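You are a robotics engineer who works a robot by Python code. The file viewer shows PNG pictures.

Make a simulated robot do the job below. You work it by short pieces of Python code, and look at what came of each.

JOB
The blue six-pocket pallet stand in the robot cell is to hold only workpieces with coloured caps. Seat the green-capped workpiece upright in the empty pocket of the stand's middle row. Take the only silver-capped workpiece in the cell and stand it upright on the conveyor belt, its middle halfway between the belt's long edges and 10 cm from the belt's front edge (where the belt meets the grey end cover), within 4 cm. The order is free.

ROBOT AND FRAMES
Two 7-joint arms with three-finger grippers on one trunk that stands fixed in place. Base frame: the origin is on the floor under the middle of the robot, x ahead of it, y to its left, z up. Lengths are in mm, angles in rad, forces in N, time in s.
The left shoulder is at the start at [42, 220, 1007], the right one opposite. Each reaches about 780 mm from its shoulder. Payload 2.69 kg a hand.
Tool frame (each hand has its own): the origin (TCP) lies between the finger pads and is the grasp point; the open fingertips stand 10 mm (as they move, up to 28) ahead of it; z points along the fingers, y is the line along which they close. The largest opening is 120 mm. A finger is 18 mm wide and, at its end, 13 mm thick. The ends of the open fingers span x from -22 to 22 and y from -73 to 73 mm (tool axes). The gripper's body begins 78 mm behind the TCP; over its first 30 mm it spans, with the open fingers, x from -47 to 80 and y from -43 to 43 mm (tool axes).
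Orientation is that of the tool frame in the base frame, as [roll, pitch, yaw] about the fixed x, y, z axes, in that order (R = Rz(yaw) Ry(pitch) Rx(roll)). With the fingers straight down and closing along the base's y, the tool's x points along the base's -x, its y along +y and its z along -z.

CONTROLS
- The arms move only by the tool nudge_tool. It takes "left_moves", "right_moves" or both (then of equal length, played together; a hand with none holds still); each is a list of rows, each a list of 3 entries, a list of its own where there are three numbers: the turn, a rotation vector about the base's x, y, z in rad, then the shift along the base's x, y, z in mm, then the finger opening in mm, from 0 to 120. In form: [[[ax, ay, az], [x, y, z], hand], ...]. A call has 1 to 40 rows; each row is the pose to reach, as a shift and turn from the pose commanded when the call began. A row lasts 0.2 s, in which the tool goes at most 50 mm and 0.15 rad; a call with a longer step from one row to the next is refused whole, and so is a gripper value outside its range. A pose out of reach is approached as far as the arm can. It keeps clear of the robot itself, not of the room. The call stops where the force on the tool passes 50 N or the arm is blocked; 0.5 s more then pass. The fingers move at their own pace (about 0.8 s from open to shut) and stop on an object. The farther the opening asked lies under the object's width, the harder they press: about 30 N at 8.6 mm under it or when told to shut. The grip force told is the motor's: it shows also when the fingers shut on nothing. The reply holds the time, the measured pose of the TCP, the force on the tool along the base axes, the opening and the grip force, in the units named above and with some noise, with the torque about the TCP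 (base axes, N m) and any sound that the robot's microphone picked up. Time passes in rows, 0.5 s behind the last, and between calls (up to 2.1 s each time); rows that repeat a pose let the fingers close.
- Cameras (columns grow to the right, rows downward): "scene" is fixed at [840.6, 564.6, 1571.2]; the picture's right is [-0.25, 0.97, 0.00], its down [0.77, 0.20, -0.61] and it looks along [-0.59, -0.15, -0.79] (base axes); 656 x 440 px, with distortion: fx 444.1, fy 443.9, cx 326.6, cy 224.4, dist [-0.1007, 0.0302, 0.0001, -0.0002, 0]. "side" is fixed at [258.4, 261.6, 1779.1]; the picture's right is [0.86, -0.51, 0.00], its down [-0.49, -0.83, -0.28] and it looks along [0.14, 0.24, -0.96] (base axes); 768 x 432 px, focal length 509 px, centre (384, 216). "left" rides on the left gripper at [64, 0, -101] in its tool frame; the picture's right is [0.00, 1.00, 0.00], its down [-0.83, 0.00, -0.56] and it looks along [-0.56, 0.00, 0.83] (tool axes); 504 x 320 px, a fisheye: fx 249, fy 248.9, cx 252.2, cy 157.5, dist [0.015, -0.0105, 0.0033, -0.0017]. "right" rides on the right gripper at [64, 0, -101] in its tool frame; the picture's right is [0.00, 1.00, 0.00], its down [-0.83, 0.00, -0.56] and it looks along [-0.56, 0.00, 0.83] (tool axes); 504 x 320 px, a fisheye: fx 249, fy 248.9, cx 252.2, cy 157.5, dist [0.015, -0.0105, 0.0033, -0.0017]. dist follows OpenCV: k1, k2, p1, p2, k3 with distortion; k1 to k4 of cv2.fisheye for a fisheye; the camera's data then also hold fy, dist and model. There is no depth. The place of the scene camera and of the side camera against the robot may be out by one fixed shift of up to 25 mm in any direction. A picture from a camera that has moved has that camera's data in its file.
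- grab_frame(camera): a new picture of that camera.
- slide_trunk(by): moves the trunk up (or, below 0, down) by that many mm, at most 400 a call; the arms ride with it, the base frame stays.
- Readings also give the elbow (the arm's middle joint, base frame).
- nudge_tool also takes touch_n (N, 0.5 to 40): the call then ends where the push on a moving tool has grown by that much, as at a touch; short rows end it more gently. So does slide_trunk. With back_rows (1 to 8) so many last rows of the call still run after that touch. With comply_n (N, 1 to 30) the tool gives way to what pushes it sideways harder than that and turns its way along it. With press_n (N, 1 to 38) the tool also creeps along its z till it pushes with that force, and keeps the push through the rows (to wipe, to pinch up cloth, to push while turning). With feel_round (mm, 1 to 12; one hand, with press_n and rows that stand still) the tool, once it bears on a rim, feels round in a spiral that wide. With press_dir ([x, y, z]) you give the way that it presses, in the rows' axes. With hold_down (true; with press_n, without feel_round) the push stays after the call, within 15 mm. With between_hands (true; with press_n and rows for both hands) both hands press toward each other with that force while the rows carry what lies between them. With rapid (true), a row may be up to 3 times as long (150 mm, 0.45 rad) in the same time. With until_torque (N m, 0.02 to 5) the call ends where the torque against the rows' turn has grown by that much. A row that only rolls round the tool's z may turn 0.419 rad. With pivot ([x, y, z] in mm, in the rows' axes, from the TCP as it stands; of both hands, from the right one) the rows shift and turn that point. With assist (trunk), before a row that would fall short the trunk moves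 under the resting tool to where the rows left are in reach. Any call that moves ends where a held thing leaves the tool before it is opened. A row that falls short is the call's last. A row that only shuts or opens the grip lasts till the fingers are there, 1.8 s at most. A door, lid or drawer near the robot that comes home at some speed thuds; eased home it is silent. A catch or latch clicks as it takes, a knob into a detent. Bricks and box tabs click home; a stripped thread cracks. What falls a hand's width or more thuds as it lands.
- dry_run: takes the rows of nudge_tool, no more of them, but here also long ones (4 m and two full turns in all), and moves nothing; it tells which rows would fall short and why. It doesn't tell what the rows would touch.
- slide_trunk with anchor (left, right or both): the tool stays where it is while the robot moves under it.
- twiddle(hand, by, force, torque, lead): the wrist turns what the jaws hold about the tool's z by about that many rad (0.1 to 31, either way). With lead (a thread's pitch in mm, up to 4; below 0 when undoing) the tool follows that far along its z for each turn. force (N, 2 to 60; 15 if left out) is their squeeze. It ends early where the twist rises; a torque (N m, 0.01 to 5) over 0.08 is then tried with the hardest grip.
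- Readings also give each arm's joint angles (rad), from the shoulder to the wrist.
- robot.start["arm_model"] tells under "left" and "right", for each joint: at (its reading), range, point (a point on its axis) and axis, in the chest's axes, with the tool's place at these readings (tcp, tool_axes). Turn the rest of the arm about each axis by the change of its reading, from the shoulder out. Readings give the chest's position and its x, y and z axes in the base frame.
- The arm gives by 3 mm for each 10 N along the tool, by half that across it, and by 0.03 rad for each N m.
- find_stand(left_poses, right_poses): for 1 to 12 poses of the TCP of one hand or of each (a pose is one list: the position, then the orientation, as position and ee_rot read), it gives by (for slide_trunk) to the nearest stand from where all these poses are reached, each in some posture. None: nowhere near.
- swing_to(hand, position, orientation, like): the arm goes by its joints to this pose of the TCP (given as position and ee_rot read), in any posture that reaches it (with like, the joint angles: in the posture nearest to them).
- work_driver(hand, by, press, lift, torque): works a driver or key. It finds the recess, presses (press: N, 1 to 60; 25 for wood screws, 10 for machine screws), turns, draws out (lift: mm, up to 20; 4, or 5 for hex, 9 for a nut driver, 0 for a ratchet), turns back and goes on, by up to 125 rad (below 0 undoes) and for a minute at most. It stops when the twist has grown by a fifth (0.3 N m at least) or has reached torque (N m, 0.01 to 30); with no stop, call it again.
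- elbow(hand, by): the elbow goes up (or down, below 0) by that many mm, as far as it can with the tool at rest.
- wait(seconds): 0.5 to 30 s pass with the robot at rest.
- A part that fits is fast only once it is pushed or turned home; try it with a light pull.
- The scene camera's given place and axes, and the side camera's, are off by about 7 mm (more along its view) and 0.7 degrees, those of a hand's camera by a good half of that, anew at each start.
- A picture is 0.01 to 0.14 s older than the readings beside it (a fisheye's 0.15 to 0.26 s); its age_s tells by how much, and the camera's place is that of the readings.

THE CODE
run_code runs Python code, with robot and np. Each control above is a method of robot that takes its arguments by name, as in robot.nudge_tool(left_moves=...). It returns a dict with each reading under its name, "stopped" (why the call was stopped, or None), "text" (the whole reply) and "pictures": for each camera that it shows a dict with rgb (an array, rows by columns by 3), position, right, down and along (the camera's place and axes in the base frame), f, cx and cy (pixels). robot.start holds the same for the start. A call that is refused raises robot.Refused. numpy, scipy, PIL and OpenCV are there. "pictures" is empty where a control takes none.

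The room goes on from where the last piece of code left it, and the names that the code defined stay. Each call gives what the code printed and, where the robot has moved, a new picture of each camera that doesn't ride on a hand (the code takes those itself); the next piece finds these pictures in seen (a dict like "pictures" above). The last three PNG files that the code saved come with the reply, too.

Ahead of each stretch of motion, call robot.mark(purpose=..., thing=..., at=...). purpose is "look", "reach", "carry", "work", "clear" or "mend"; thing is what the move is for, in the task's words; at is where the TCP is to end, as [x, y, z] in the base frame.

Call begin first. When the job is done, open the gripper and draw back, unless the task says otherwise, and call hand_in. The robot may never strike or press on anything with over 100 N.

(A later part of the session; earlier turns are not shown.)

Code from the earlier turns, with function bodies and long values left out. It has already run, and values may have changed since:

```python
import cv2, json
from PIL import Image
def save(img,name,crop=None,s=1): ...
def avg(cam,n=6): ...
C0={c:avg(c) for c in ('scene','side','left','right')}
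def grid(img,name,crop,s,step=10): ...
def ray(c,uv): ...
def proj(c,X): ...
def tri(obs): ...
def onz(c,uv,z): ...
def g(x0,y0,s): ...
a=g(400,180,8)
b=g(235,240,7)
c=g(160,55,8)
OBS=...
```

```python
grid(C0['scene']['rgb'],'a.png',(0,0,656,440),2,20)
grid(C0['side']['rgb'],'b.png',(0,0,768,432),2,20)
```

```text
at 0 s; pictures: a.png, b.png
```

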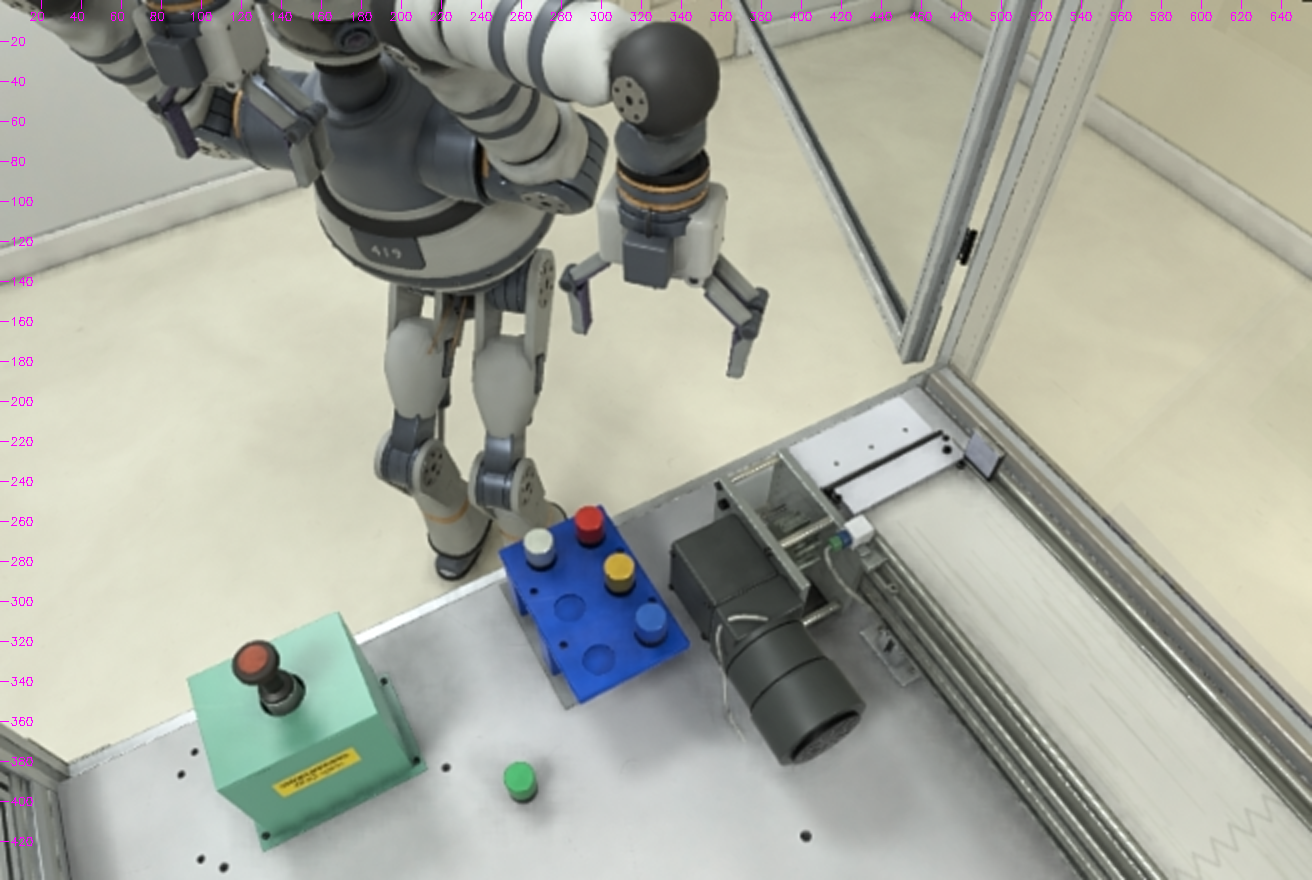

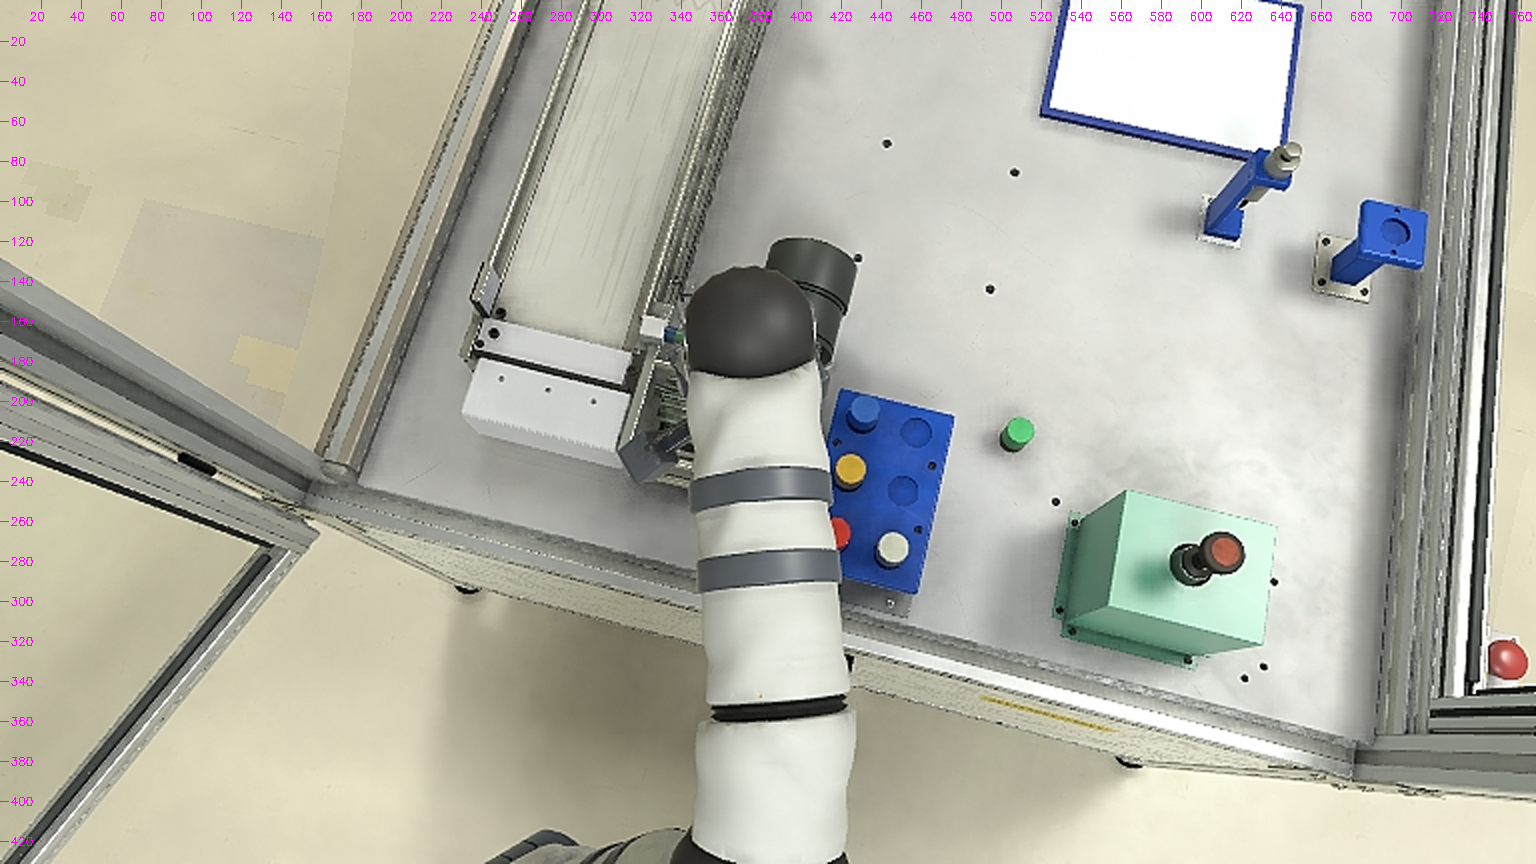

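```python
from scipy.optimize import least_squares
from scipy.spatial.transform import Rotation as Rot
VIEWS={'scene':('scene',C0['scene']),'side':('side',C0['side']),'left':('left',C0['left']),'right':('right',C0['right'])}
a2=g(190,60,5); b2=g(380,170,5); c2=g(330,0,6); c3=g(230,150,4); r3=g(260,60,5); sF=g(0,0,2)
OBS['red']['right']=r3(806,307)
OBS['c4']['right']=r3(776,174)
OBS['t1']['right']=r3(437,589); OBS['t1']['scene']=sF(446,768)
OBS['t2']={'side':sF(990,289),'left':c3(268,209),'right':r3(955,656)}
OBS['t3']={'side':sF(1015,172.5),'left':c3(400,313)}
OBS['t4']={'side':sF(858,258),'scene':sF(806,836)}
OBS['e1']={'side':a2(534,704),'scene':b2(191,309),'left':c2(320,71),'right':r3(1207,89)}
OBS['e2']={'side':a2(420,675),'scene':b2(278,267)}
OBS['e3']={'side':a2(304,647),'scene':b2(363,225)}
OBS['e4']={'side':a2(285,533),'scene':b2(467,274)}
OBS['e5']={'side':a2(302,483),'scene':b2(503,313),'left':c2(747,47)}
OBS['k1']={'side':a2(630,581),'scene':b2(233,437),'left':c2(386,318)}
OBS['k2']={'side':a2(262,494),'scene':b2(510,293)}
OBS['btn']={'side':sF(1223,551),'scene':sF(255,659),'right':r3(313,938),'left':(251/2-.25,508/2-.25)}
OBS['gb1']={'side':sF(1128,490),'scene':sF(381,727),'right':r3(461,796)}
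OBS['gb2']={'side':sF(1108,606),'scene':sF(339,613),'right':r3(341,681)}
OBS['gb3']={'side':sF(1264,643),'scene':sF(187,680),'right':r3(93,836)}
OBS['gb4']={'side':sF(1277,526),'scene':sF(218,790),'right':r3(231,931)}
OBS['gs']={'side':sF(1075,523),'scene':sF(416,761),'right':r3(391,597)}
OBS['wb']={'side':sF(1040,116),'left':c3(441,366)}
NAMES=['scene','side','left','right']
def corr(c,p,shift=None):
    # p: rot (cam axes) , pos (cam axes)
    M=np.stack([c['right'],c['down'],c['along']],1)
    U,_,Vt=np.linalg.svd(M); M=U@Vt
    M2=M@Rot.from_rotvec(p[:3]).as_matrix()
    d=dict(c); d['right'],d['down'],d['along']=M2.T; d['position']=c['position']+M@p[3:6]+(0 if shift is None else shift)
    return d
def BA(OBS,VIEWS,extra=None,sig=0.5,verbose=True):
    keys=[k for k in OBS if len(OBS[k])>=2]
    X0=np.array([tri([(VIEWS[n][1],uv) for n,uv in OBS[k].items()])[0] for k in keys])
    vn=[n for n in VIEWS if VIEWS[n][0] in('left','right')]
    def cams(x):
        out={}
        for n,(t,c) in VIEWS.items():
            i=NAMES.index(t); p=x[6*i:6*i+6].copy()
            if n in vn:
                j=vn.index(n); p=p+x[27+6*j:33+6*j]
            out[n]=corr(c,p,x[24:27] if i<2 else None)
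        return out
    n0=27+6*len(vn)
    def res(x,split=False):
        cs=cams(x); X=x[n0:].reshape(-1,3); r=[]; lab=[]
        for n in cs:
            idx=[i for i,k in enumerate(keys) if n in OBS[k]]
            if not idx: continue
            e=(proj(cs[n],X[idx])-np.array([OBS[keys[i]][n] for i in idx]))
            r.append(e.ravel()/sig); lab+=[(keys[i],n,e[j]) for j,i in enumerate(idx)]
        if split: return lab
        for i in range(4):
            f=1 if i<2 else 0.55
            r.append(x[6*i:6*i+3]/(0.0085*f)); r.append(x[6*i+3:6*i+6]/(np.array([4.5,4.5,7])*f))
        r.append(x[24:27]/12)
        for j in range(len(vn)):
            r.append(x[27+6*j:30+6*j]/0.002); r.append(x[30+6*j:33+6*j]/0.4)
        if extra: r.append(np.array(extra(dict(zip(keys,X)),cs)))
        return np.concatenate(r)
    x0=np.concatenate([np.zeros(n0),X0.ravel()])
    sc=np.ones(len(x0)); 
    for i in range(4): sc[6*i:6*i+3]=0.002
    for j in range(len(vn)): sc[27+6*j:30+6*j]=0.002
    s=least_squares(res,x0,x_scale=sc,loss='soft_l1',f_scale=2)
    cov=np.linalg.inv(s.jac.T@s.jac); sd=np.sqrt(np.diag(cov))
    X=dict(zip(keys,s.x[n0:].reshape(-1,3))); SD=dict(zip(keys,sd[n0:].reshape(-1,3)))
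    if verbose:
        for i,n in enumerate(NAMES): print(n,np.degrees(s.x[6*i:6*i+3]).round(2).tolist(),s.x[6*i+3:6*i+6])
        print('shift',s.x[24:27])
        print('big',[(k,n,e.round(1)) for k,n,e in res(s.x,True) if np.linalg.norm(e)>1.2])
    return X,SD,cams(s.x),s.x
def extra(X,cs):
    r=[]
    for grp,s in ((['silver','yellow','blue','red'],0.3),(['pm','pf','c1','c2','c3','c4','h1','h2','h3'],0.8),(['t1','t2','t3','t4'],0.5),(['gb1','gb2','gb3','gb4'],1),(['e1','e2','e3'],.5)):
        z=np.array([X[k][2] for k in grp]); r+=list((z-z.mean())/s)
    return r
X,SD,CS,xp=BA(OBS,VIEWS,extra)
for k in X: print(k,X[k],SD[k])
```

```text
scene [0.86, -0.01, -1.47] [-2.1  0.6 -8.1]
side [-0.15, -0.3, -0.21] [-2.2  2.5  2.4]
left [0.08, -0.15, -0.06] [-0.5 -1.2 -0.2]
right [-0.2, -0.07, 0.25] [1.2 1.2 0.5]
shift [ -1.5 -18.5   2.3]
big [('gb1', 'scene', array([-0.5, -1.5])), ('gb1', 'side', array([ 0.2, -3. ])), ('t2', 'right', array([-43.3,   2.5]))]
silver [429.6 324.2 852.3] [3.  2.4 4.1]
yellow [434.8 407.3 852.3] [3.  2.6 4.1]
blue [477.5 450.4 852.2] [3.2 2.8 4.1]
red [390.5 362.8 852.3] [2.8 2.4 4.1]
green [625.1 368.9 766.5] [4.1 2.8 5. ]
pm [473.6 368.8 817.6] [3.2 2.5 4.5]
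pf [516.2 412.  817.3] [3.4 2.7 4.5]
c1 [431.5 278.8 816.2] [3.  2.4 4.5]
c2 [560.5 408.4 815.9] [3.7 2.8 4.5]
c3 [476.5 489.6 816.4] [3.2 3.  4.5]
c4 [347.8 359.9 816.3] [2.7 2.4 4.5]
h1 [465.9 329.2 817.4] [3.2 2.4 4.5]
h2 [511.3 375.6 817.4] [3.4 2.6 4.5]
h3 [443.3 442.3 817.6] [3.1 2.8 4.5]
t1 [627.  289.5 728.5] [4.2 2.7 5.4]
t2 [700.6 527.2 728.7] [4.8 3.7 5.4]
t3 [808.6 634.4 728.6] [5.7 4.6 5.4]
t4 [594.3 634.4 728.6] [4.1 4.2 5.4]
e1 [257.4 586.5 856.2] [2.7 3.5 4.4]
e2 [224.8 619.  856.2] [2.9 3.8 4.4]
e3 [191.4 651.7 856.3] [3.  4.  4.4]
e4 [205.9 697.4 856.7] [3.1 4.3 4.7]
e5 [220.6 714.2 854.4] [3.  4.5 4.5]
k1 [312.2 613.9 851.6] [2.8 3.7 4.4]
k2 [205.2 718.5 851.1] [3.2 4.5 4.8]
btn [647.2 175.4 938.8] [4.1 2.5 3.7]
gb1 [644.6 263.6 865.6] [4.2 2.7 4.3]
gb2 [562.5 183.3 868.7] [3.7 2.5 4.2]
gb3 [660.6  86.7 868.2] [4.4 2.9 4.2]
gb4 [735.5 163.8 868.9] [4.8 2.8 4.3]
gs [630.1 260.6 731.1] [4.2 2.7 5.5]
wb [874.6 681.2 730.6] [6.8 5.2 6.9]
at 0 s; pictures: none, as the robot has not moved
```

```python
del OBS['t2']['right']; OBS['t4']['right']=r3(955,656); del OBS['gb1']['side']
X,SD,CS,xp=BA(OBS,VIEWS,extra)
for k in ['silver','red','yellow','blue','green','pm','pf','t1','k1','k2','e1','e3','e5']: print(k,X[k],SD[k])
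u=(X['pf']-X['silver'])+(X['blue']-X['red']); u[2]=0; u/=np.linalg.norm(u); v=np.array([-u[1],u[0],0])
print(np.degrees(np.arctan2(u[1],u[0])), np.degrees(np.arctan2(*(X['k2']-X['k1'])[1::-1])),np.degrees(np.arctan2(*(X['e3']-X['e1'])[1::-1])))
def ortho(c,org,ur,vr,z,res=1.0):
    us=np.arange(ur[1],ur[0],-res); vs=np.arange(vr[1],vr[0],-res)
    UU,VV=np.meshgrid(us,vs,indexing='ij')
    Pw=np.array([org[0],org[1],z])+UU[...,None]*u+VV[...,None]*v
    px=proj(c,Pw.reshape(-1,3)).reshape(*UU.shape,2).astype(np.float32)
    return cv2.remap(c['rgb'],px[...,0],px[...,1],cv2.INTER_CUBIC)
km=(X['k1']+X['k2'])/2
ims=[ortho(CS[n],km,(-100,300),(-130,230),846,0.7) for n in ('scene','side','left')]
Image.fromarray(np.hstack(ims)).save('a.png')
for nm,uv in [('post',sF(335,472)),('wall',sF(500,10)),('postR',sF(1352,772))]:
    p=onz(CS['side'],uv,760); print(nm,p,(p-km)@u,(p-km)@v)
p=onz(CS['scene'],sF(945,372),760); print(p,(p-km)@u,(p-km)@v)
print(tri([(CS['scene'],sF(943,370)),(CS['side'],sF(330,470))]))
print(km)
```

```text
scene [0.79, 0.02, -1.23] [-2.3  1.2 -9.7]
side [-0.02, -0.12, -0.06] [-3.3  3.3  2.4]
left [-0.08, -0.26, 0.05] [-0.8 -3.3  0.1]
right [0.0, -0.22, -0.02] [1.5 3.5 0.2]
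shift [ -4.2 -19.6   0.6]
big [('t4', 'right', array([ -7.1, -23.2]))]
silver [428.9 323.2 851.1] [3.2 2.4 4.3]
red [389.9 361.9 851.1] [3.  2.4 4.3]
yellow [434.4 406.3 851.1] [3.2 2.6 4.3]
blue [477.3 449.4 851. ] [3.4 2.8 4.3]
green [624.7 367.3 766.1] [4.3 2.8 5.2]
pm [473.1 367.7 816.6] [3.4 2.6 4.6]
pf [515.9 410.7 816.3] [3.6 2.8 4.6]
t1 [626.  288.  728.9] [4.4 2.7 5.5]
k1 [312.4 613.5 849.8] [3.  3.8 4.5]
k2 [205.9 718.4 849. ] [3.4 4.6 4.9]
e1 [257.2 586.4 853.8] [3.  3.6 4.5]
e3 [191.7 651.7 853.9] [3.2 4.1 4.5]
e5 [221.  714.2 852.2] [3.2 4.5 4.6]
45.08947562121781 135.42637591785837 135.0657220608094
post [ -7.  689.2 760. ] -171.3988210553323 204.88205362967685
wall [ 389.7 1110.2  760. ] 406.75607196890786 221.1513914178401
postR [705.3 -70.6 760. ] -206.63380707126308 -835.9910648252621
[ -5.7 706.7 760. ] -158.1515270240386 216.33920299908235
(array([-14.3, 701.8, 751.7]), [4.0, 4.0])
[259.1 666.  849.4]
at 0 s; pictures: a.png
```

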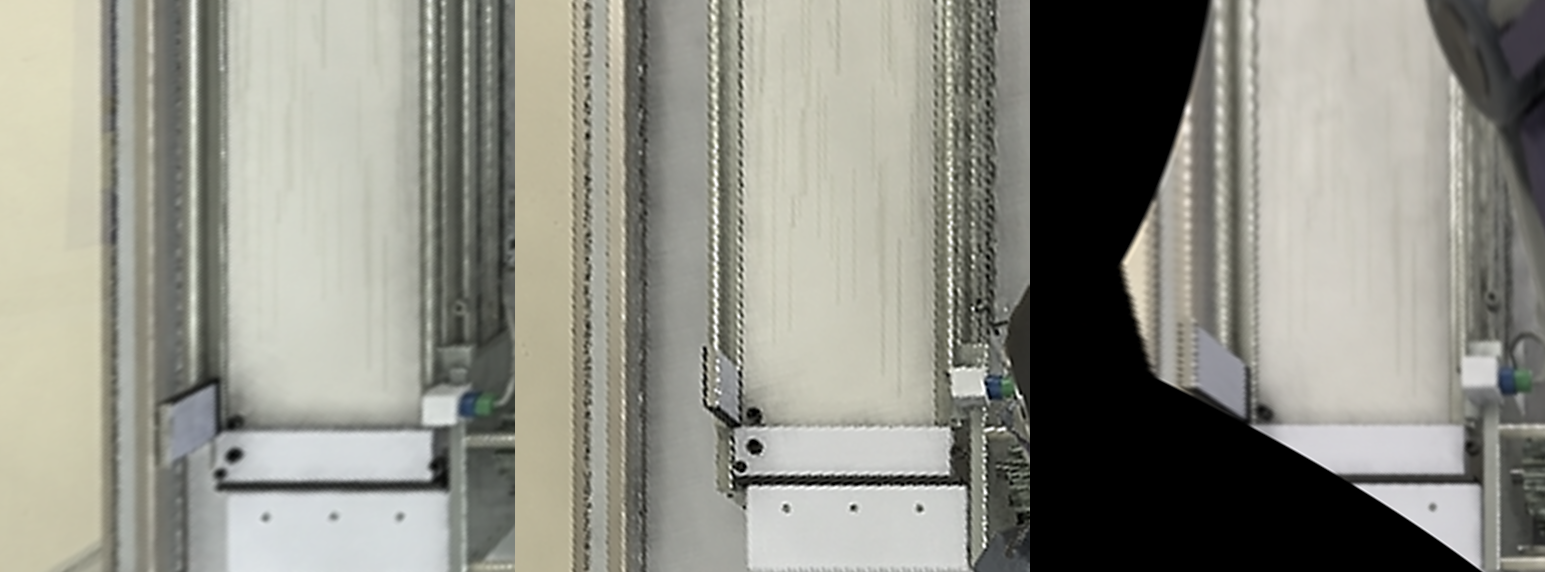

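```python
del OBS['t4']['right']
X,SD,CS,xp=BA(OBS,VIEWS,extra)
for k in ['silver','red','yellow','blue','green','pm','pf','t1','k1','k2']: print(k,X[k],SD[k])
def Rtool(yaw,tilt=None):
    R=Rot.from_euler('z',yaw)*Rot.from_euler('xyz',[np.pi,0,np.pi])
    if tilt is not None: R=Rot.from_rotvec(tilt)*R
    return R
def pose(p,R): return list(map(float,p))+list(map(float,R.as_euler('xyz')))
pts={'silver':[429,323,853],'belt':[328,739,886],'beltup':[328,739,950],'green':[625,367,768],'greenup':[625,367,880],'pm':[473,368,853]}
for yaw in (-45,0,45):
    for k,p in pts.items():
        try:
            r=robot.find_stand(left_poses=[pose(p,Rtool(np.radians(yaw)))]); print(yaw,k,r['text'])
        except Exception as e: print(yaw,k,e)
    r=robot.find_stand(left_poses=[pose(p,Rtool(np.radians(yaw))) for p in pts.values()]); print(yaw,'all',r)
```

```text
scene [0.94, -0.01, -1.31] [-2.4  0.8 -8.2]
side [-0.09, -0.18, -0.08] [-2.8  2.6  3. ]
left [0.01, -0.23, 0.03] [-0.4 -1.9 -0.5]
right [-0.14, 0.06, 0.17] [1.  2.1 0.7]
shift [ -3.3 -18.2   0. ]
big []
silver [428.5 324.3 853.5] [3.  2.3 4.2]
red [389.6 362.8 853.5] [2.8 2.4 4.1]
yellow [433.9 407.  853.5] [3.  2.6 4.2]
blue [476.6 449.9 853.4] [3.2 2.8 4.1]
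green [623.4 368.3 768.4] [4.1 2.8 5. ]
pm [472.5 368.6 819. ] [3.2 2.5 4.5]
pf [515.  411.5 818.7] [3.4 2.7 4.4]
t1 [625.1 289.4 730.5] [4.2 2.7 5.3]
k1 [312.2 613.2 852.6] [2.9 3.7 4.4]
k2 [206.1 717.5 852.1] [3.2 4.5 4.8]
-45 silver by: 0.0
-45 belt by: None
-45 beltup by: None
-45 green by: None
-45 greenup by: None
-45 pm by: 0.0
-45 all {'stopped': None, 'text': 'by: None', 'by': None, 'pictures': {}}
0 silver by: 0.0
0 belt by: None
0 beltup by: None
0 green by: None
0 greenup by: None
0 pm by: 0.0
0 all {'stopped': None, 'text': 'by: None', 'by': None, 'pictures': {}}
45 silver by: 0.0
45 belt by: None
45 beltup by: None
45 green by: None
45 greenup by: None
45 pm by: 0.0
45 all {'stopped': None, 'text': 'by: None', 'by': None, 'pictures': {}}
at 0 s; pictures: scene, side
```

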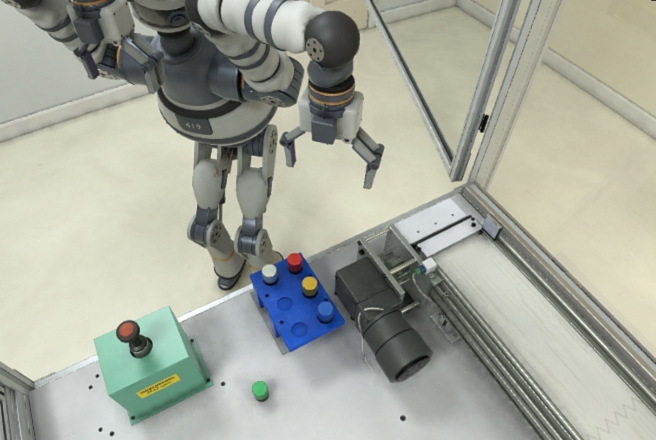

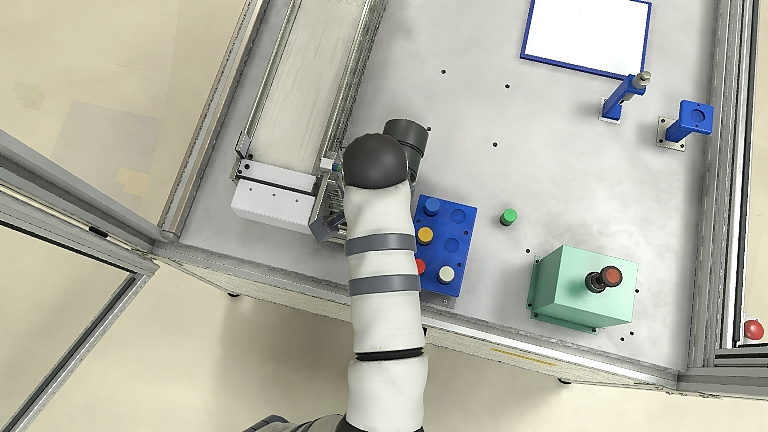

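```python
def RT(yaw,lean):
    return Rot.from_euler('z',np.radians(yaw))*Rot.from_euler('y',-np.radians(lean))*Rot.from_euler('xyz',[np.pi,0,np.pi])
print(RT(45,20).as_matrix().round(2).tolist())
pts={'silver':[425,320,856],'belt':[324,735,888],'beltup':[324,735,950],'green':[620,364,770],'greenup':[620,364,880],'pm':[469,365,856]}
for lean in (10,15,20,25,30):
  for yaw in (30,45,60):
    out=[]
    for k,p in pts.items():
        r=robot.find_stand(left_poses=[pose(p,RT(yaw,lean))]); out.append((k,r['by']))
    print(lean,yaw,out)
ims=[[cv2.resize(ortho(CS[n],X['pm'],(-100,100),(-50,100),z,0.4),None,fx=1,fy=1) for n in ('scene','side','left')] for z in (819,853.5)]
Image.fromarray(np.vstack([np.hstack(i) for i in ims])).save('a.png')
```

```text
[[-0.66, -0.71, 0.24], [-0.66, 0.71, 0.24], [-0.34, 0.0, -0.94]]
10 30 [('silver', 0.0), ('belt', None), ('beltup', None), ('green', None), ('greenup', None), ('pm', 0.0)]
10 45 [('silver', 0.0), ('belt', None), ('beltup', None), ('green', None), ('greenup', None), ('pm', 0.0)]
10 60 [('silver', 0.0), ('belt', None), ('beltup', None), ('green', None), ('greenup', None), ('pm', 0.0)]
15 30 [('silver', 0.0), ('belt', None), ('beltup', None), ('green', -100.0), ('greenup', None), ('pm', 0.0)]
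15 45 [('silver', 0.0), ('belt', None), ('beltup', None), ('green', -100.0), ('greenup', None), ('pm', 0.0)]
15 60 [('silver', 0.0), ('belt', None), ('beltup', None), ('green', None), ('greenup', None), ('pm', 0.0)]
20 30 [('silver', 0.0), ('belt', 0.0), ('beltup', None), ('green', -100.0), ('greenup', 0.0), ('pm', 0.0)]
20 45 [('silver', 0.0), ('belt', 0.0), ('beltup', None), ('green', -100.0), ('greenup', None), ('pm', 0.0)]
20 60 [('silver', 0.0), ('belt', 0.0), ('beltup', 0.0), ('green', -100.0), ('greenup', None), ('pm', 0.0)]
25 30 [('silver', 0.0), ('belt', 0.0), ('beltup', 0.0), ('green', -100.0), ('greenup', 0.0), ('pm', 0.0)]
25 45 [('silver', 0.0), ('belt', 0.0), ('beltup', 0.0), ('green', -100.0), ('greenup', 0.0), ('pm', 0.0)]
25 60 [('silver', 0.0), ('belt', 0.0), ('beltup', 0.0), ('green', -100.0), ('greenup', None), ('pm', 0.0)]
30 30 [('silver', 0.0), ('belt', 0.0), ('beltup', 0.0), ('green', -100.0), ('greenup', 0.0), ('pm', 0.0)]
30 45 [('silver', 0.0), ('belt', 0.0), ('beltup', 0.0), ('green', -100.0), ('greenup', 0.0), ('pm', 0.0)]
30 60 [('silver', 0.0), ('belt', 0.0), ('beltup', 0.0), ('green', -100.0), ('greenup', 0.0), ('pm', 0.0)]
at 0 s; pictures: scene, side, a.png
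```

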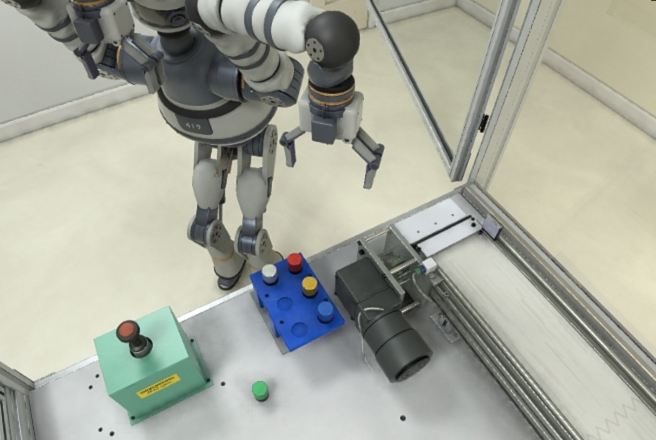

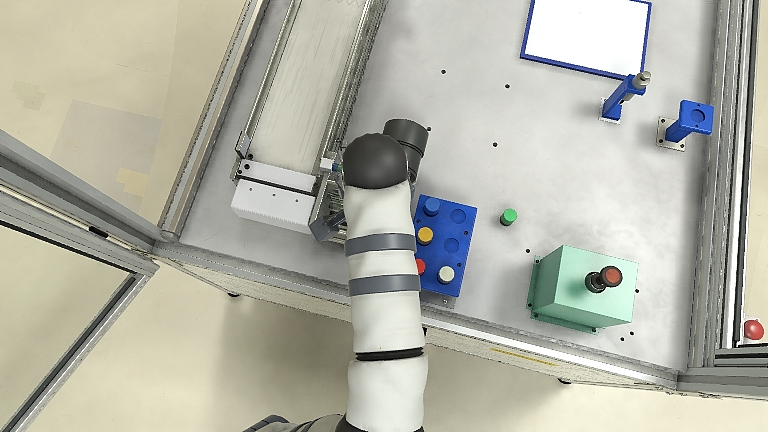

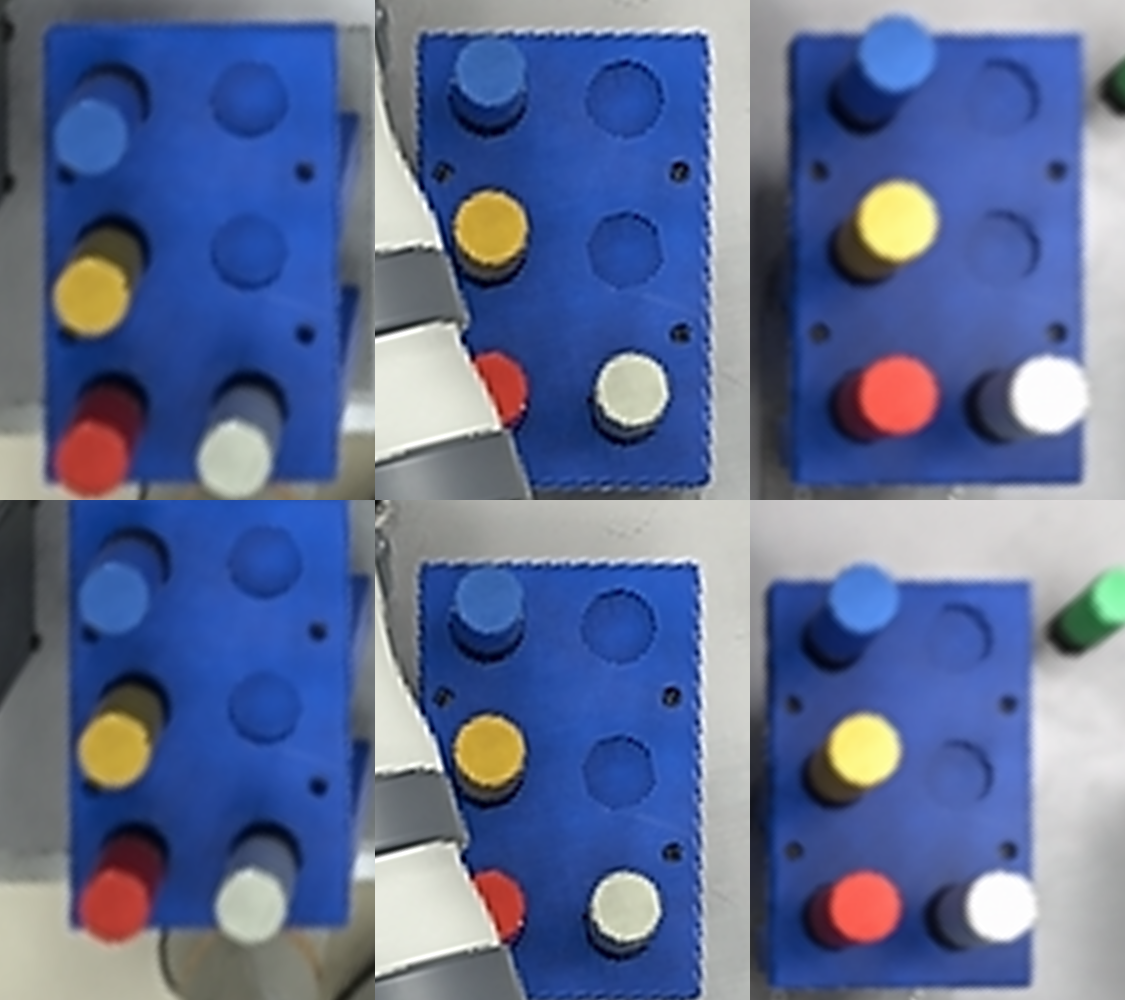

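```python
STATE={'p':np.array(robot.start['left_position']),'R':Rot.from_euler('xyz',robot.start['left_ee_rot']),'w':120}
def row(p,R,w,S=None):
    S=S or STATE
    return [ (R*S['R'].inv()).as_rotvec().tolist(), (np.array(p,float)-S['p']).tolist(), float(w)]
for lean in (22,25):
  for yb,yg in ((55,40),):
    way=[([415,311,910],RT(45,lean)),([425,320,856],RT(45,lean)),([425,320,950],RT(45,lean)),([340,620,960],RT(yb,lean)),([324,735,930],RT(yb,lean)),([324,735,888],RT(yb,lean)),([324,725,950],RT(yb,lean)),([500,500,960],RT(yg,lean)),([610,354,880],RT(yg,lean)),([620,364,770],RT(yg,lean)),([615,360,890],RT(yg,lean)),([469,365,890],RT(45,lean)),([469,365,856],RT(45,lean))]
    r=robot.dry_run(left_moves=[row(p,R,60) for p,R in way]); print(lean,r)
```

```text
22 {'stopped': None, 'text': 'left hand would fall short: row 1, 2, 3, 4, 12, 13 (row 1: joint 1, 2 at its end (1 is at the shoulder); short by 128.0 mm and 0.541 rad; another posture of the arm reaches the last pose; with assist the robot looks for a place from which the rows are in reach)', 'left hand would fall short': 'row 1, 2, 3, 4, 12, 13 (row 1: joint 1, 2 at its end (1 is at the shoulder); short by 128.0 mm and 0.541 rad; another posture of the arm reaches the last pose; with assist the robot looks for a place from which the rows are in reach)', 'pictures': {}}
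25 {'stopped': None, 'text': 'left hand would fall short: row 1, 2, 3, 4, 12, 13 (row 1: joint 1, 2 at its end (1 is at the shoulder); short by 134.0 mm and 0.576 rad; another posture of the arm reaches the last pose; with assist the robot looks for a place from which the rows are in reach)', 'left hand would fall short': 'row 1, 2, 3, 4, 12, 13 (row 1: joint 1, 2 at its end (1 is at the shoulder); short by 134.0 mm and 0.576 rad; another posture of the arm reaches the last pose; with assist the robot looks for a place from which the rows are in reach)', 'pictures': {}}
at 0 s; pictures: scene, side
```

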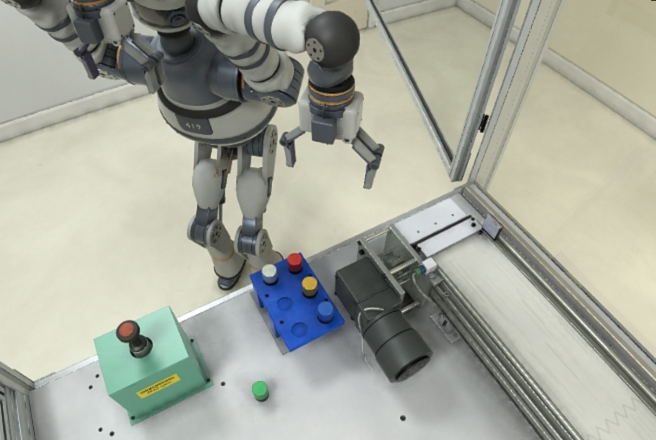

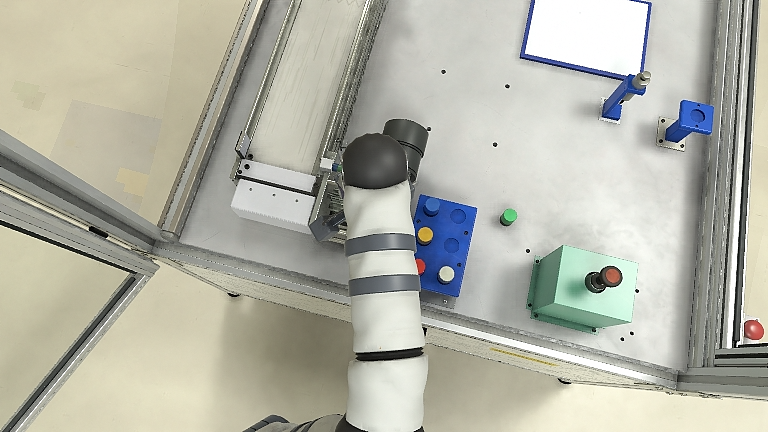

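```python
AM=robot.start['arm_model']['left']
at=np.array(AM['at']); rng=np.array(AM['range']); PT=np.array(AM['point']); AX=np.array(AM['axis']); AX/=np.linalg.norm(AX,axis=1)[:,None]
TA=np.array(AM['tool_axes']); 
CH=(np.array(robot.start['chest position']),np.array(robot.start['chest axes']).T)
def fk(q,ch=None,TAm=None):
    ch=ch or CH
    R=np.eye(3); t=np.zeros(3); pts=[]
    for i in range(7):
        pts.append(R@PT[i]+t)
        Ri=Rot.from_rotvec(AX[i]*(q[i]-at[i])).as_matrix()
        t=t+R@(PT[i]-Ri@PT[i]); R=R@Ri
    p=R@np.array(AM['tcp'])+t
    return ch[1]@p+ch[0], ch[1]@R@TA.T, np.array(pts)@ch[1].T+ch[0]
p,R,pts_=fk(at); print(p,R.round(2).tolist()); print(pts_)
def ik(p,R,q0,ch=None,wq=0.0,qref=None):
    Rm=R.as_matrix()
    def f(q):
        pp,RR,_=fk(q,ch); e=RR@Rm.T
        er=Rot.from_matrix(e).as_rotvec()
        return np.concatenate([(pp-p),er*300,(q-(q0 if qref is None else qref))*wq])
    s=least_squares(f,np.clip(q0,rng[:,0]+1e-3,rng[:,1]-1e-3),bounds=(rng[:,0],rng[:,1]),max_nfev=100)
    return s.x,np.linalg.norm(s.fun[:6])
rs=np.random.RandomState(0)
np.set_printoptions(precision=2,suppress=True,linewidth=160)
sol=[]
for i in range(60):
    q,e=ik(np.array([425,320,856.]),RT(45,23),rs.uniform(rng[:,0],rng[:,1]))
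    if e<1: sol.append(q)
sol.sort(key=lambda q:q[0])
for q in sol: print(q, fk(q)[2][3].round(0), round(np.min(np.minimum(q-rng[:,0],rng[:,1]-q)),2))
```

```text
[ 337.4  417.4 1071.5] [[-1.0, 0.0, 0.0], [0.0, 1.0, 0.0], [-0.0, 0.0, -1.0]]
[[  42.3  153.8 1006.3]
 [  42.2  219.8 1006.3]
 [  88.1  201.6 1078.3]
 [ 206.1  185.3 1246.1]
 [ 257.3  253.6 1276.6]
 [ 337.2  417.2 1291.9]
 [ 337.2  417.3 1236.8]]
[-1.04  2.03 -1.55  2.1   1.3   1.74 -1.41] [ 195.  468. 1029.] 0.11
[-0.89  2.04 -1.73  2.1  -1.8  -1.67  1.74] [ 192.  468. 1047.] 0.26
[-0.74  2.05 -1.91  2.1   1.38  1.6  -1.38] [ 190.  465. 1066.] 0.41
[-0.64  2.07 -2.03  2.1  -1.73 -1.54  1.77] [ 188.  463. 1080.] 0.41
[-0.47  2.13 -2.25  2.1  -1.68 -1.43  1.79] [ 184.  455. 1107.] 0.32
[-0.35  2.19 -2.4   2.1  -1.63 -1.34  1.79] [ 182.  446. 1129.] 0.16
[ 1.59  1.02  2.21  2.1  -2.01 -2.    1.63] [208. 457. 961.] 0.0
[ 1.65  1.04  2.14  2.1   1.16  1.97 -1.5 ] [206. 460. 970.] 0.04
[ 1.8   1.08  1.95  2.1  -1.92 -1.88  1.68] [202. 465. 992.] 0.12
[ 2.02  1.11  1.69  2.1   1.28  1.78 -1.42] [ 197.  468. 1019.] 0.23
[ 2.22  1.11  1.45  2.1   1.33  1.69 -1.4 ] [ 193.  468. 1043.] 0.32
[ 2.25  1.11  1.41  2.1  -1.8  -1.67  1.74] [ 192.  468. 1047.] 0.33
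[ 2.34  1.1   1.31  2.1   1.36  1.63 -1.39] [ 191.  466. 1058.] 0.38
[ 2.34  1.1   1.3   2.1   1.37  1.63 -1.39] [ 191.  466. 1059.] 0.38
[ 2.45  1.08  1.17  2.1  -1.75 -1.57  1.77] [ 189.  464. 1073.] 0.41
[ 2.49  1.07  1.13  2.1   1.4   1.55 -1.37] [ 188.  463. 1078.] 0.41
[ 2.69  1.    0.87  2.1   1.47  1.42 -1.35] [ 184.  454. 1110.] 0.28
[ 2.73  0.99  0.82  2.1   1.48  1.39 -1.35] [ 183.  451. 1117.] 0.24
[ 2.75  0.98  0.8   2.1   1.49  1.38 -1.35] [ 183.  450. 1120.] 0.22
[ 2.76  0.97  0.78  2.1   1.5   1.37 -1.35] [ 182.  449. 1123.] 0.21
[ 2.82  0.94  0.7   2.1  -1.62 -1.32  1.79] [ 181.  443. 1134.] 0.15
[ 2.91  0.85  0.56  2.1   1.57  1.21 -1.34] [ 179.  429. 1158.] 0.06
[ 2.95  0.81  0.51  2.1  -1.54 -1.16  1.8 ] [ 178.  422. 1168.] 0.02
at 0 s; pictures: none, as the robot has not moved
```

```python
q0=np.array(robot.start['left_joint angles'])
LEAN=23
for hov in ([400,296,960],[405,300,940]):
  for qr in ([2.6,1.03,1.0,2.1,-1.7,-1.45,1.78],[2.3,1.1,1.3,2.1,-1.8,-1.67,1.74]):
    qh,e=ik(np.array(hov,float),RT(45,LEAN),np.array(qr),wq=1)
    print(hov,qh,e)
    for s in np.linspace(0,1,9):
        p,R,pp=fk(q0+(qh-q0)*s); print('   ',p.round(0),R[:,2].round(2),R[:,0].round(2),'elbow',pp[3].round(0),'wrist',pp[5].round(0))
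q=qh
for p,R in [([425,320,856],RT(45,LEAN)),([425,320,930],RT(45,LEAN)),([350,560,960],RT(50,LEAN)),([324,735,930],RT(55,LEAN)),([324,735,888],RT(55,LEAN)),([500,500,960],RT(45,LEAN)),([605,350,870],RT(40,LEAN)),([620,364,770],RT(40,LEAN)),([469,365,890],RT(45,LEAN)),([469,365,856],RT(45,LEAN))]:
    q,e=ik(np.array(p,float),R,q,wq=1); print(p,q,round(e,1),fk(q)[2][3].round(0))
```

```text
[400, 296, 960] [ 2.81  0.98  1.12  2.07 -1.44 -1.69  1.75] 0.001979010639497381
    [ 337.  418. 1071.] [ 0. -0. -1.] [-1. -0. -0.] elbow [ 206.  186. 1246.] wrist [ 337.  418. 1292.]
    [305. 398. 991.] [-0.32 -0.19 -0.93] [-0.92 -0.18  0.35] elbow [ 218.  225. 1240.] wrist [ 377.  439. 1196.]
    [273. 373. 941.] [-0.59 -0.24 -0.77] [-0.74 -0.23  0.64] elbow [ 225.  262. 1231.] wrist [ 404.  426. 1111.]
    [251. 355. 912.] [-0.76 -0.15 -0.63] [-0.58 -0.25  0.77] elbow [ 228.  297. 1219.] wrist [ 419.  388. 1050.]
    [247. 343. 892.] [-0.81  0.03 -0.59] [-0.57 -0.3   0.77] elbow [ 226.  330. 1205.] wrist [ 425.  336. 1022.]
    [264. 333. 879.] [-0.71  0.22 -0.67] [-0.69 -0.34  0.64] elbow [ 220.  362. 1190.] wrist [ 421.  285. 1026.]
    [301. 319. 878.] [-0.48  0.32 -0.82] [-0.86 -0.38  0.35] elbow [ 209.  392. 1174.] wrist [ 407.  248. 1058.]
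    [351. 304. 902.] [-0.13  0.33 -0.93] [-0.88 -0.47 -0.04] elbow [ 194.  420. 1156.] wrist [ 380.  230. 1108.]
    [400. 296. 960.] [ 0.28  0.28 -0.92] [-0.65 -0.65 -0.39] elbow [ 173.  447. 1137.] wrist [ 339.  235. 1163.]
[400, 296, 960] [ 2.53  1.02  1.47  2.07 -1.52 -1.86  1.76] 0.0020192410074911407
    [ 337.  418. 1071.] [ 0. -0. -1.] [-1. -0. -0.] elbow [ 206.  186. 1246.] wrist [ 337.  418. 1292.]
    [306. 387. 979.] [-0.38 -0.21 -0.9 ] [-0.9  -0.13  0.41] elbow [ 227.  226. 1233.] wrist [ 390.  433. 1177.]
    [270. 354. 926.] [-0.69 -0.25 -0.68] [-0.67 -0.14  0.73] elbow [ 241.  263. 1216.] wrist [ 421.  408. 1076.]
    [245. 331. 898.] [-0.86 -0.11 -0.5 ] [-0.49 -0.13  0.86] elbow [ 250.  298. 1197.] wrist [ 434.  356. 1008.]
    [241. 318. 880.] [-0.88  0.11 -0.46] [-0.47 -0.16  0.87] elbow [ 252.  332. 1177.] wrist [435. 294. 981.]
    [260. 307. 867.] [-0.76  0.3  -0.58] [-0.64 -0.19  0.74] elbow [ 248.  364. 1157.] wrist [426. 242. 995.]
    [300. 294. 868.] [-0.5   0.37 -0.78] [-0.87 -0.23  0.44] elbow [ 236.  395. 1137.] wrist [ 410.  212. 1040.]
    [352. 285. 896.] [-0.13  0.34 -0.93] [-0.92 -0.38 -0.01] elbow [ 218.  425. 1118.] wrist [ 382.  211. 1101.]
    [400. 296. 960.] [ 0.28  0.28 -0.92] [-0.65 -0.65 -0.39] elbow [ 192.  453. 1099.] wrist [ 339.  235. 1163.]
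[405, 300, 940] [ 2.77  0.99  1.1   2.08 -1.49 -1.65  1.76] 0.001629436345496739
    [ 337.  418. 1071.] [ 0. -0. -1.] [-1. -0. -0.] elbow [ 206.  186. 1246.] wrist [ 337.  418. 1292.]
    [304. 401. 990.] [-0.33 -0.18 -0.93] [-0.91 -0.18  0.36] elbow [ 219.  226. 1240.] wrist [ 376.  440. 1194.]
    [270. 378. 938.] [-0.6  -0.23 -0.76] [-0.73 -0.24  0.64] elbow [ 227.  264. 1229.] wrist [ 402.  429. 1107.]
    [247. 361. 907.] [-0.77 -0.14 -0.62] [-0.57 -0.27  0.77] elbow [ 230.  299. 1216.] wrist [ 417.  391. 1043.]
    [242. 351. 884.] [-0.82  0.04 -0.58] [-0.56 -0.31  0.77] elbow [ 229.  333. 1201.] wrist [ 422.  341. 1011.]
    [260. 341. 867.] [-0.72  0.23 -0.66] [-0.69 -0.34  0.64] elbow [ 223.  365. 1185.] wrist [ 418.  291. 1012.]
    [299. 326. 863.] [-0.48  0.33 -0.81] [-0.86 -0.38  0.35] elbow [ 213.  395. 1167.] wrist [ 405.  253. 1042.]
    [352. 309. 884.] [-0.13  0.34 -0.93] [-0.88 -0.47 -0.04] elbow [ 197.  423. 1149.] wrist [ 381.  235. 1089.]
    [405. 300. 940.] [ 0.28  0.28 -0.92] [-0.65 -0.65 -0.39] elbow [ 175.  450. 1129.] wrist [ 344.  239. 1143.]
[405, 300, 940] [ 2.49  1.04  1.44  2.08 -1.57 -1.82  1.76] 0.0016628413526182321
    [ 337.  418. 1071.] [ 0. -0. -1.] [-1. -0. -0.] elbow [ 206.  186. 1246.] wrist [ 337.  418. 1292.]
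    [304. 389. 977.] [-0.39 -0.21 -0.9 ] [-0.9  -0.14  0.42] elbow [ 228.  227. 1232.] wrist [ 390.  435. 1175.]
    [267. 358. 922.] [-0.7  -0.24 -0.68] [-0.66 -0.14  0.73] elbow [ 243.  265. 1214.] wrist [ 420.  411. 1071.]
    [241. 337. 892.] [-0.86 -0.1  -0.49] [-0.48 -0.14  0.87] elbow [ 252.  301. 1193.] wrist [ 431.  360. 1000.]
    [236. 325. 871.] [-0.88  0.12 -0.45] [-0.47 -0.17  0.87] elbow [ 254.  335. 1172.] wrist [431. 299. 970.]
    [256. 314. 854.] [-0.76  0.3  -0.58] [-0.64 -0.19  0.74] elbow [ 250.  367. 1150.] wrist [423. 247. 981.]
    [298. 300. 851.] [-0.5   0.37 -0.78] [-0.87 -0.23  0.44] elbow [ 238.  399. 1130.] wrist [ 408.  217. 1023.]
    [353. 290. 877.] [-0.14  0.34 -0.93] [-0.92 -0.38 -0.  ] elbow [ 219.  429. 1110.] wrist [ 383.  216. 1082.]
    [405. 300. 940.] [ 0.28  0.28 -0.92] [-0.65 -0.65 -0.39] elbow [ 192.  457. 1090.] wrist [ 344.  239. 1143.]
[425, 320, 856] [ 2.32  1.1   1.33  2.1  -1.78 -1.64  1.75] 0.0 [ 191.  467. 1056.]
[425, 320, 930] [ 2.46  1.06  1.42  2.01 -1.63 -1.78  1.67] 0.0 [ 190.  460. 1083.]
[350, 560, 960] [ 2.56  1.57  1.52  1.74 -1.84 -1.89  0.91] 0.0 [  65.  511. 1021.]
[324, 735, 930] [ 2.53  1.52  1.49  1.01 -1.97 -1.62  0.36] 0.0 [  80.  509. 1028.]
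[324, 735, 888] [ 2.47  1.58  1.41  1.09 -1.91 -1.51  0.41] 0.0 [  65.  511. 1014.]
[500, 500, 960] [ 2.42  1.1   1.44  1.3  -1.78 -1.67  0.93] 0.0 [ 185.  466. 1073.]
[605, 350, 870] [ 2.16  0.67  1.43  1.1  -1.79 -1.46  1.13] 0.0 [ 283.  379. 1052.]
[620, 364, 770] [ 1.97  0.64  1.4   0.98 -1.83 -1.25  1.12] 0.0 [ 293.  371. 1005.]
[469, 365, 890] [ 2.26  1.09  1.49  1.84 -1.79 -1.68  1.49] 0.0 [ 195.  465. 1051.]
[469, 365, 856] [ 2.19  1.11  1.45  1.87 -1.84 -1.61  1.52] 0.0 [ 194.  468. 1039.]
at 0 s; pictures: none, as the robot has not moved
```

```python
hov=[402.,298.,965.]
qh,e=ik(np.array(hov),RT(45,LEAN),np.array([2.6,1.03,1.0,2.1,-1.7,-1.45,1.78]),wq=1); print(qh,e)
robot.mark(purpose='reach',thing='silver-capped workpiece',at=[424,320,856])
try:
    r=robot.swing_to(hand='left',position=hov,orientation=RT(45,LEAN).as_euler('xyz').tolist(),like=qh.tolist())
    print(r['text'])
    STATE.update(p=np.array(hov),R=RT(45,LEAN))
    C1=avg('left'); save(C1['rgb'],'l.png',s=2)
except robot.Refused as ex: print('refused',ex)
```

```text
[ 2.81  0.97  1.13  2.05 -1.43 -1.7   1.73] 0.0020735304362126047
time_s: 3.8
left_position: [402.1, 297.7, 966.9]
left_ee_rot: [3.141, 0.403, -2.353]
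left_force: [0.0, -0.4, -0.3]
left_wrist_torque: [0.03, -0.01, 0.0]
left_grip_width: 119.9
left_finger_force: 0.0
left_joint angles: [2.869, 0.949, 1.045, 2.047, -1.415, -1.655, 1.731]
left_elbow: [169.5, 441.0, 1149.0]
right_position: [278.8, 24.7, 1137.9]
right_ee_rot: [-3.141, 0.0, -3.139]
right_force: [0.4, -0.2, 0.5]
right_wrist_torque: [0.04, 0.01, 0.02]
right_grip_width: 120.0
right_finger_force: 0.0
right_joint angles: [2.957, 0.068, 1.525, 1.239, -0.604, -1.881, 1.309]
right_elbow: [201.3, -209.8, 1257.3]
trunk travel left (down, up): [-375.0, 63.0]
chest position: [22.9, -0.8, 1014.7]
chest axes: [[0.9273, 0.0001, -0.3744], [0.0, 1.0, 0.0001], [0.3744, -0.0001, 0.9273]]
at 4 s; pictures: scene, side, l.png
```

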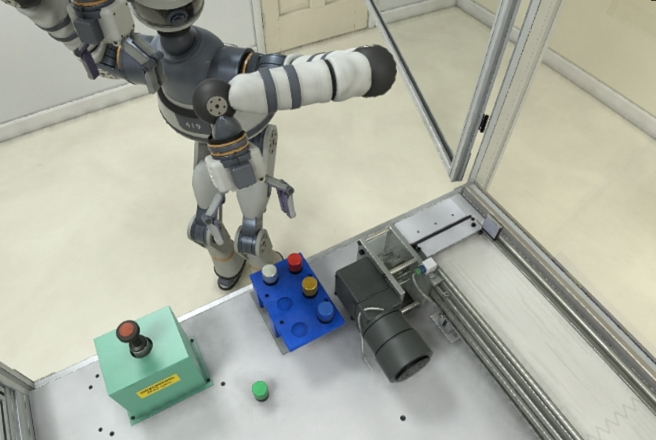

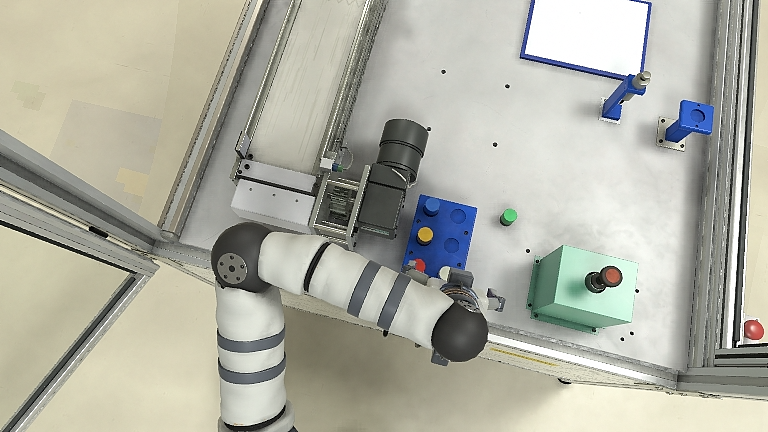

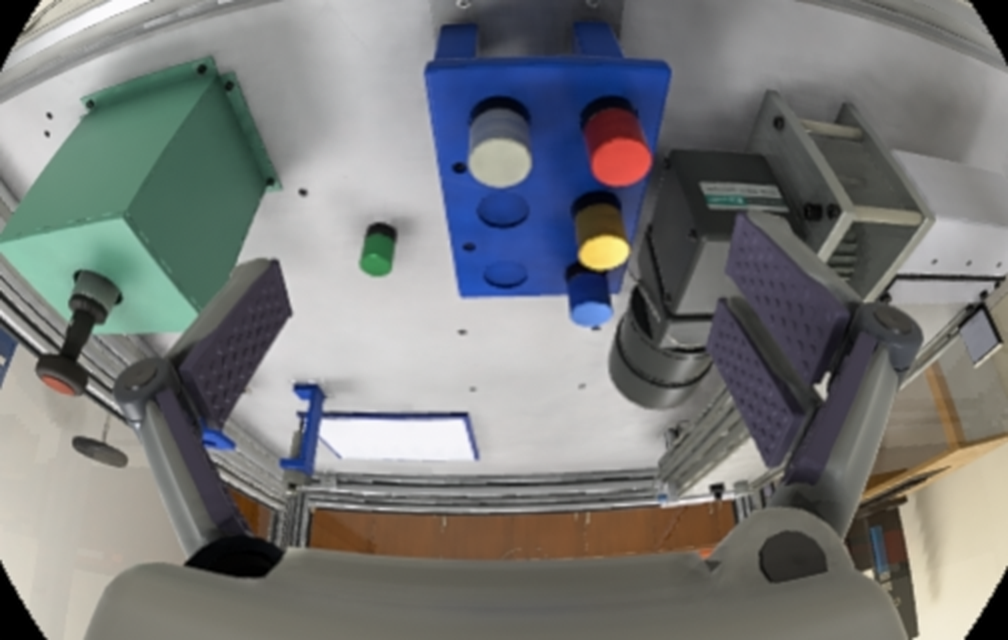

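```python
grid(C1['rgb'],'a.png',(170,20,345,170),7)
grid(C1['rgb'],'b.png',(10,20,260,220),5)
grid(C1['rgb'],'c.png',(330,40,504,200),6)
print({k:v for k,v in C1.items() if k!='rgb'})
VIEWS['l1']=('left',C1)
c1c=corr(C1,xp[12:18])
for k in X: print(k,proj(c1c,X[k])[0].round(1),end='; ')
```

```text
{'position': array([ 332. ,  227.1, 1033.4]), 'right': array([-0.71,  0.71,  0.  ]), 'down': array([0.39, 0.39, 0.84]), 'along': array([ 0.59,  0.59, -0.55]), 'f': 249.0, 'cx': 252.2, 'cy': 157.5, 'fy': 248.9, 'dist': array([ 0.01, -0.01,  0.  , -0.  ]), 'model': 'fisheye', 'age_s': 0.245}
silver [253.6  74.5]; yellow [303.7 120.9]; blue [296.2 152.2]; red [314.   75.8]; green [188.9 125.9]; pm [253.6  98.6]; pf [253.8 131.1]; c1 [217.3  26.8]; c2 [230.4 142.9]; c3 [310.  142.5]; c4 [340.6  29.4]; h1 [232.8  76.3]; h2 [236.3 116.7]; h3 [310.7 116.9]; t1 [153.3  88. ]; t2 [230.9 160.2]; t3 [235.3 189.5]; t4 [297.8 160.2]; e1 [467.2 132. ]; e2 [484.1 133.6]; e3 [498.9 134.8]; e4 [491.1 150. ]; e5 [483.9 155.8]; k1 [437.4 152. ]; k2 [489.5 152. ]; btn [ 29.2 179.6]; gb1 [109.1 157.3]; gb2 [64.2 96.3]; gb3 [ -1.2 109.7]; gb4 [ 40.6 155.6]; gs [137.3  82. ]; wb [232.4 201.3];
at 4 s; pictures: a.png, b.png, c.png
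```

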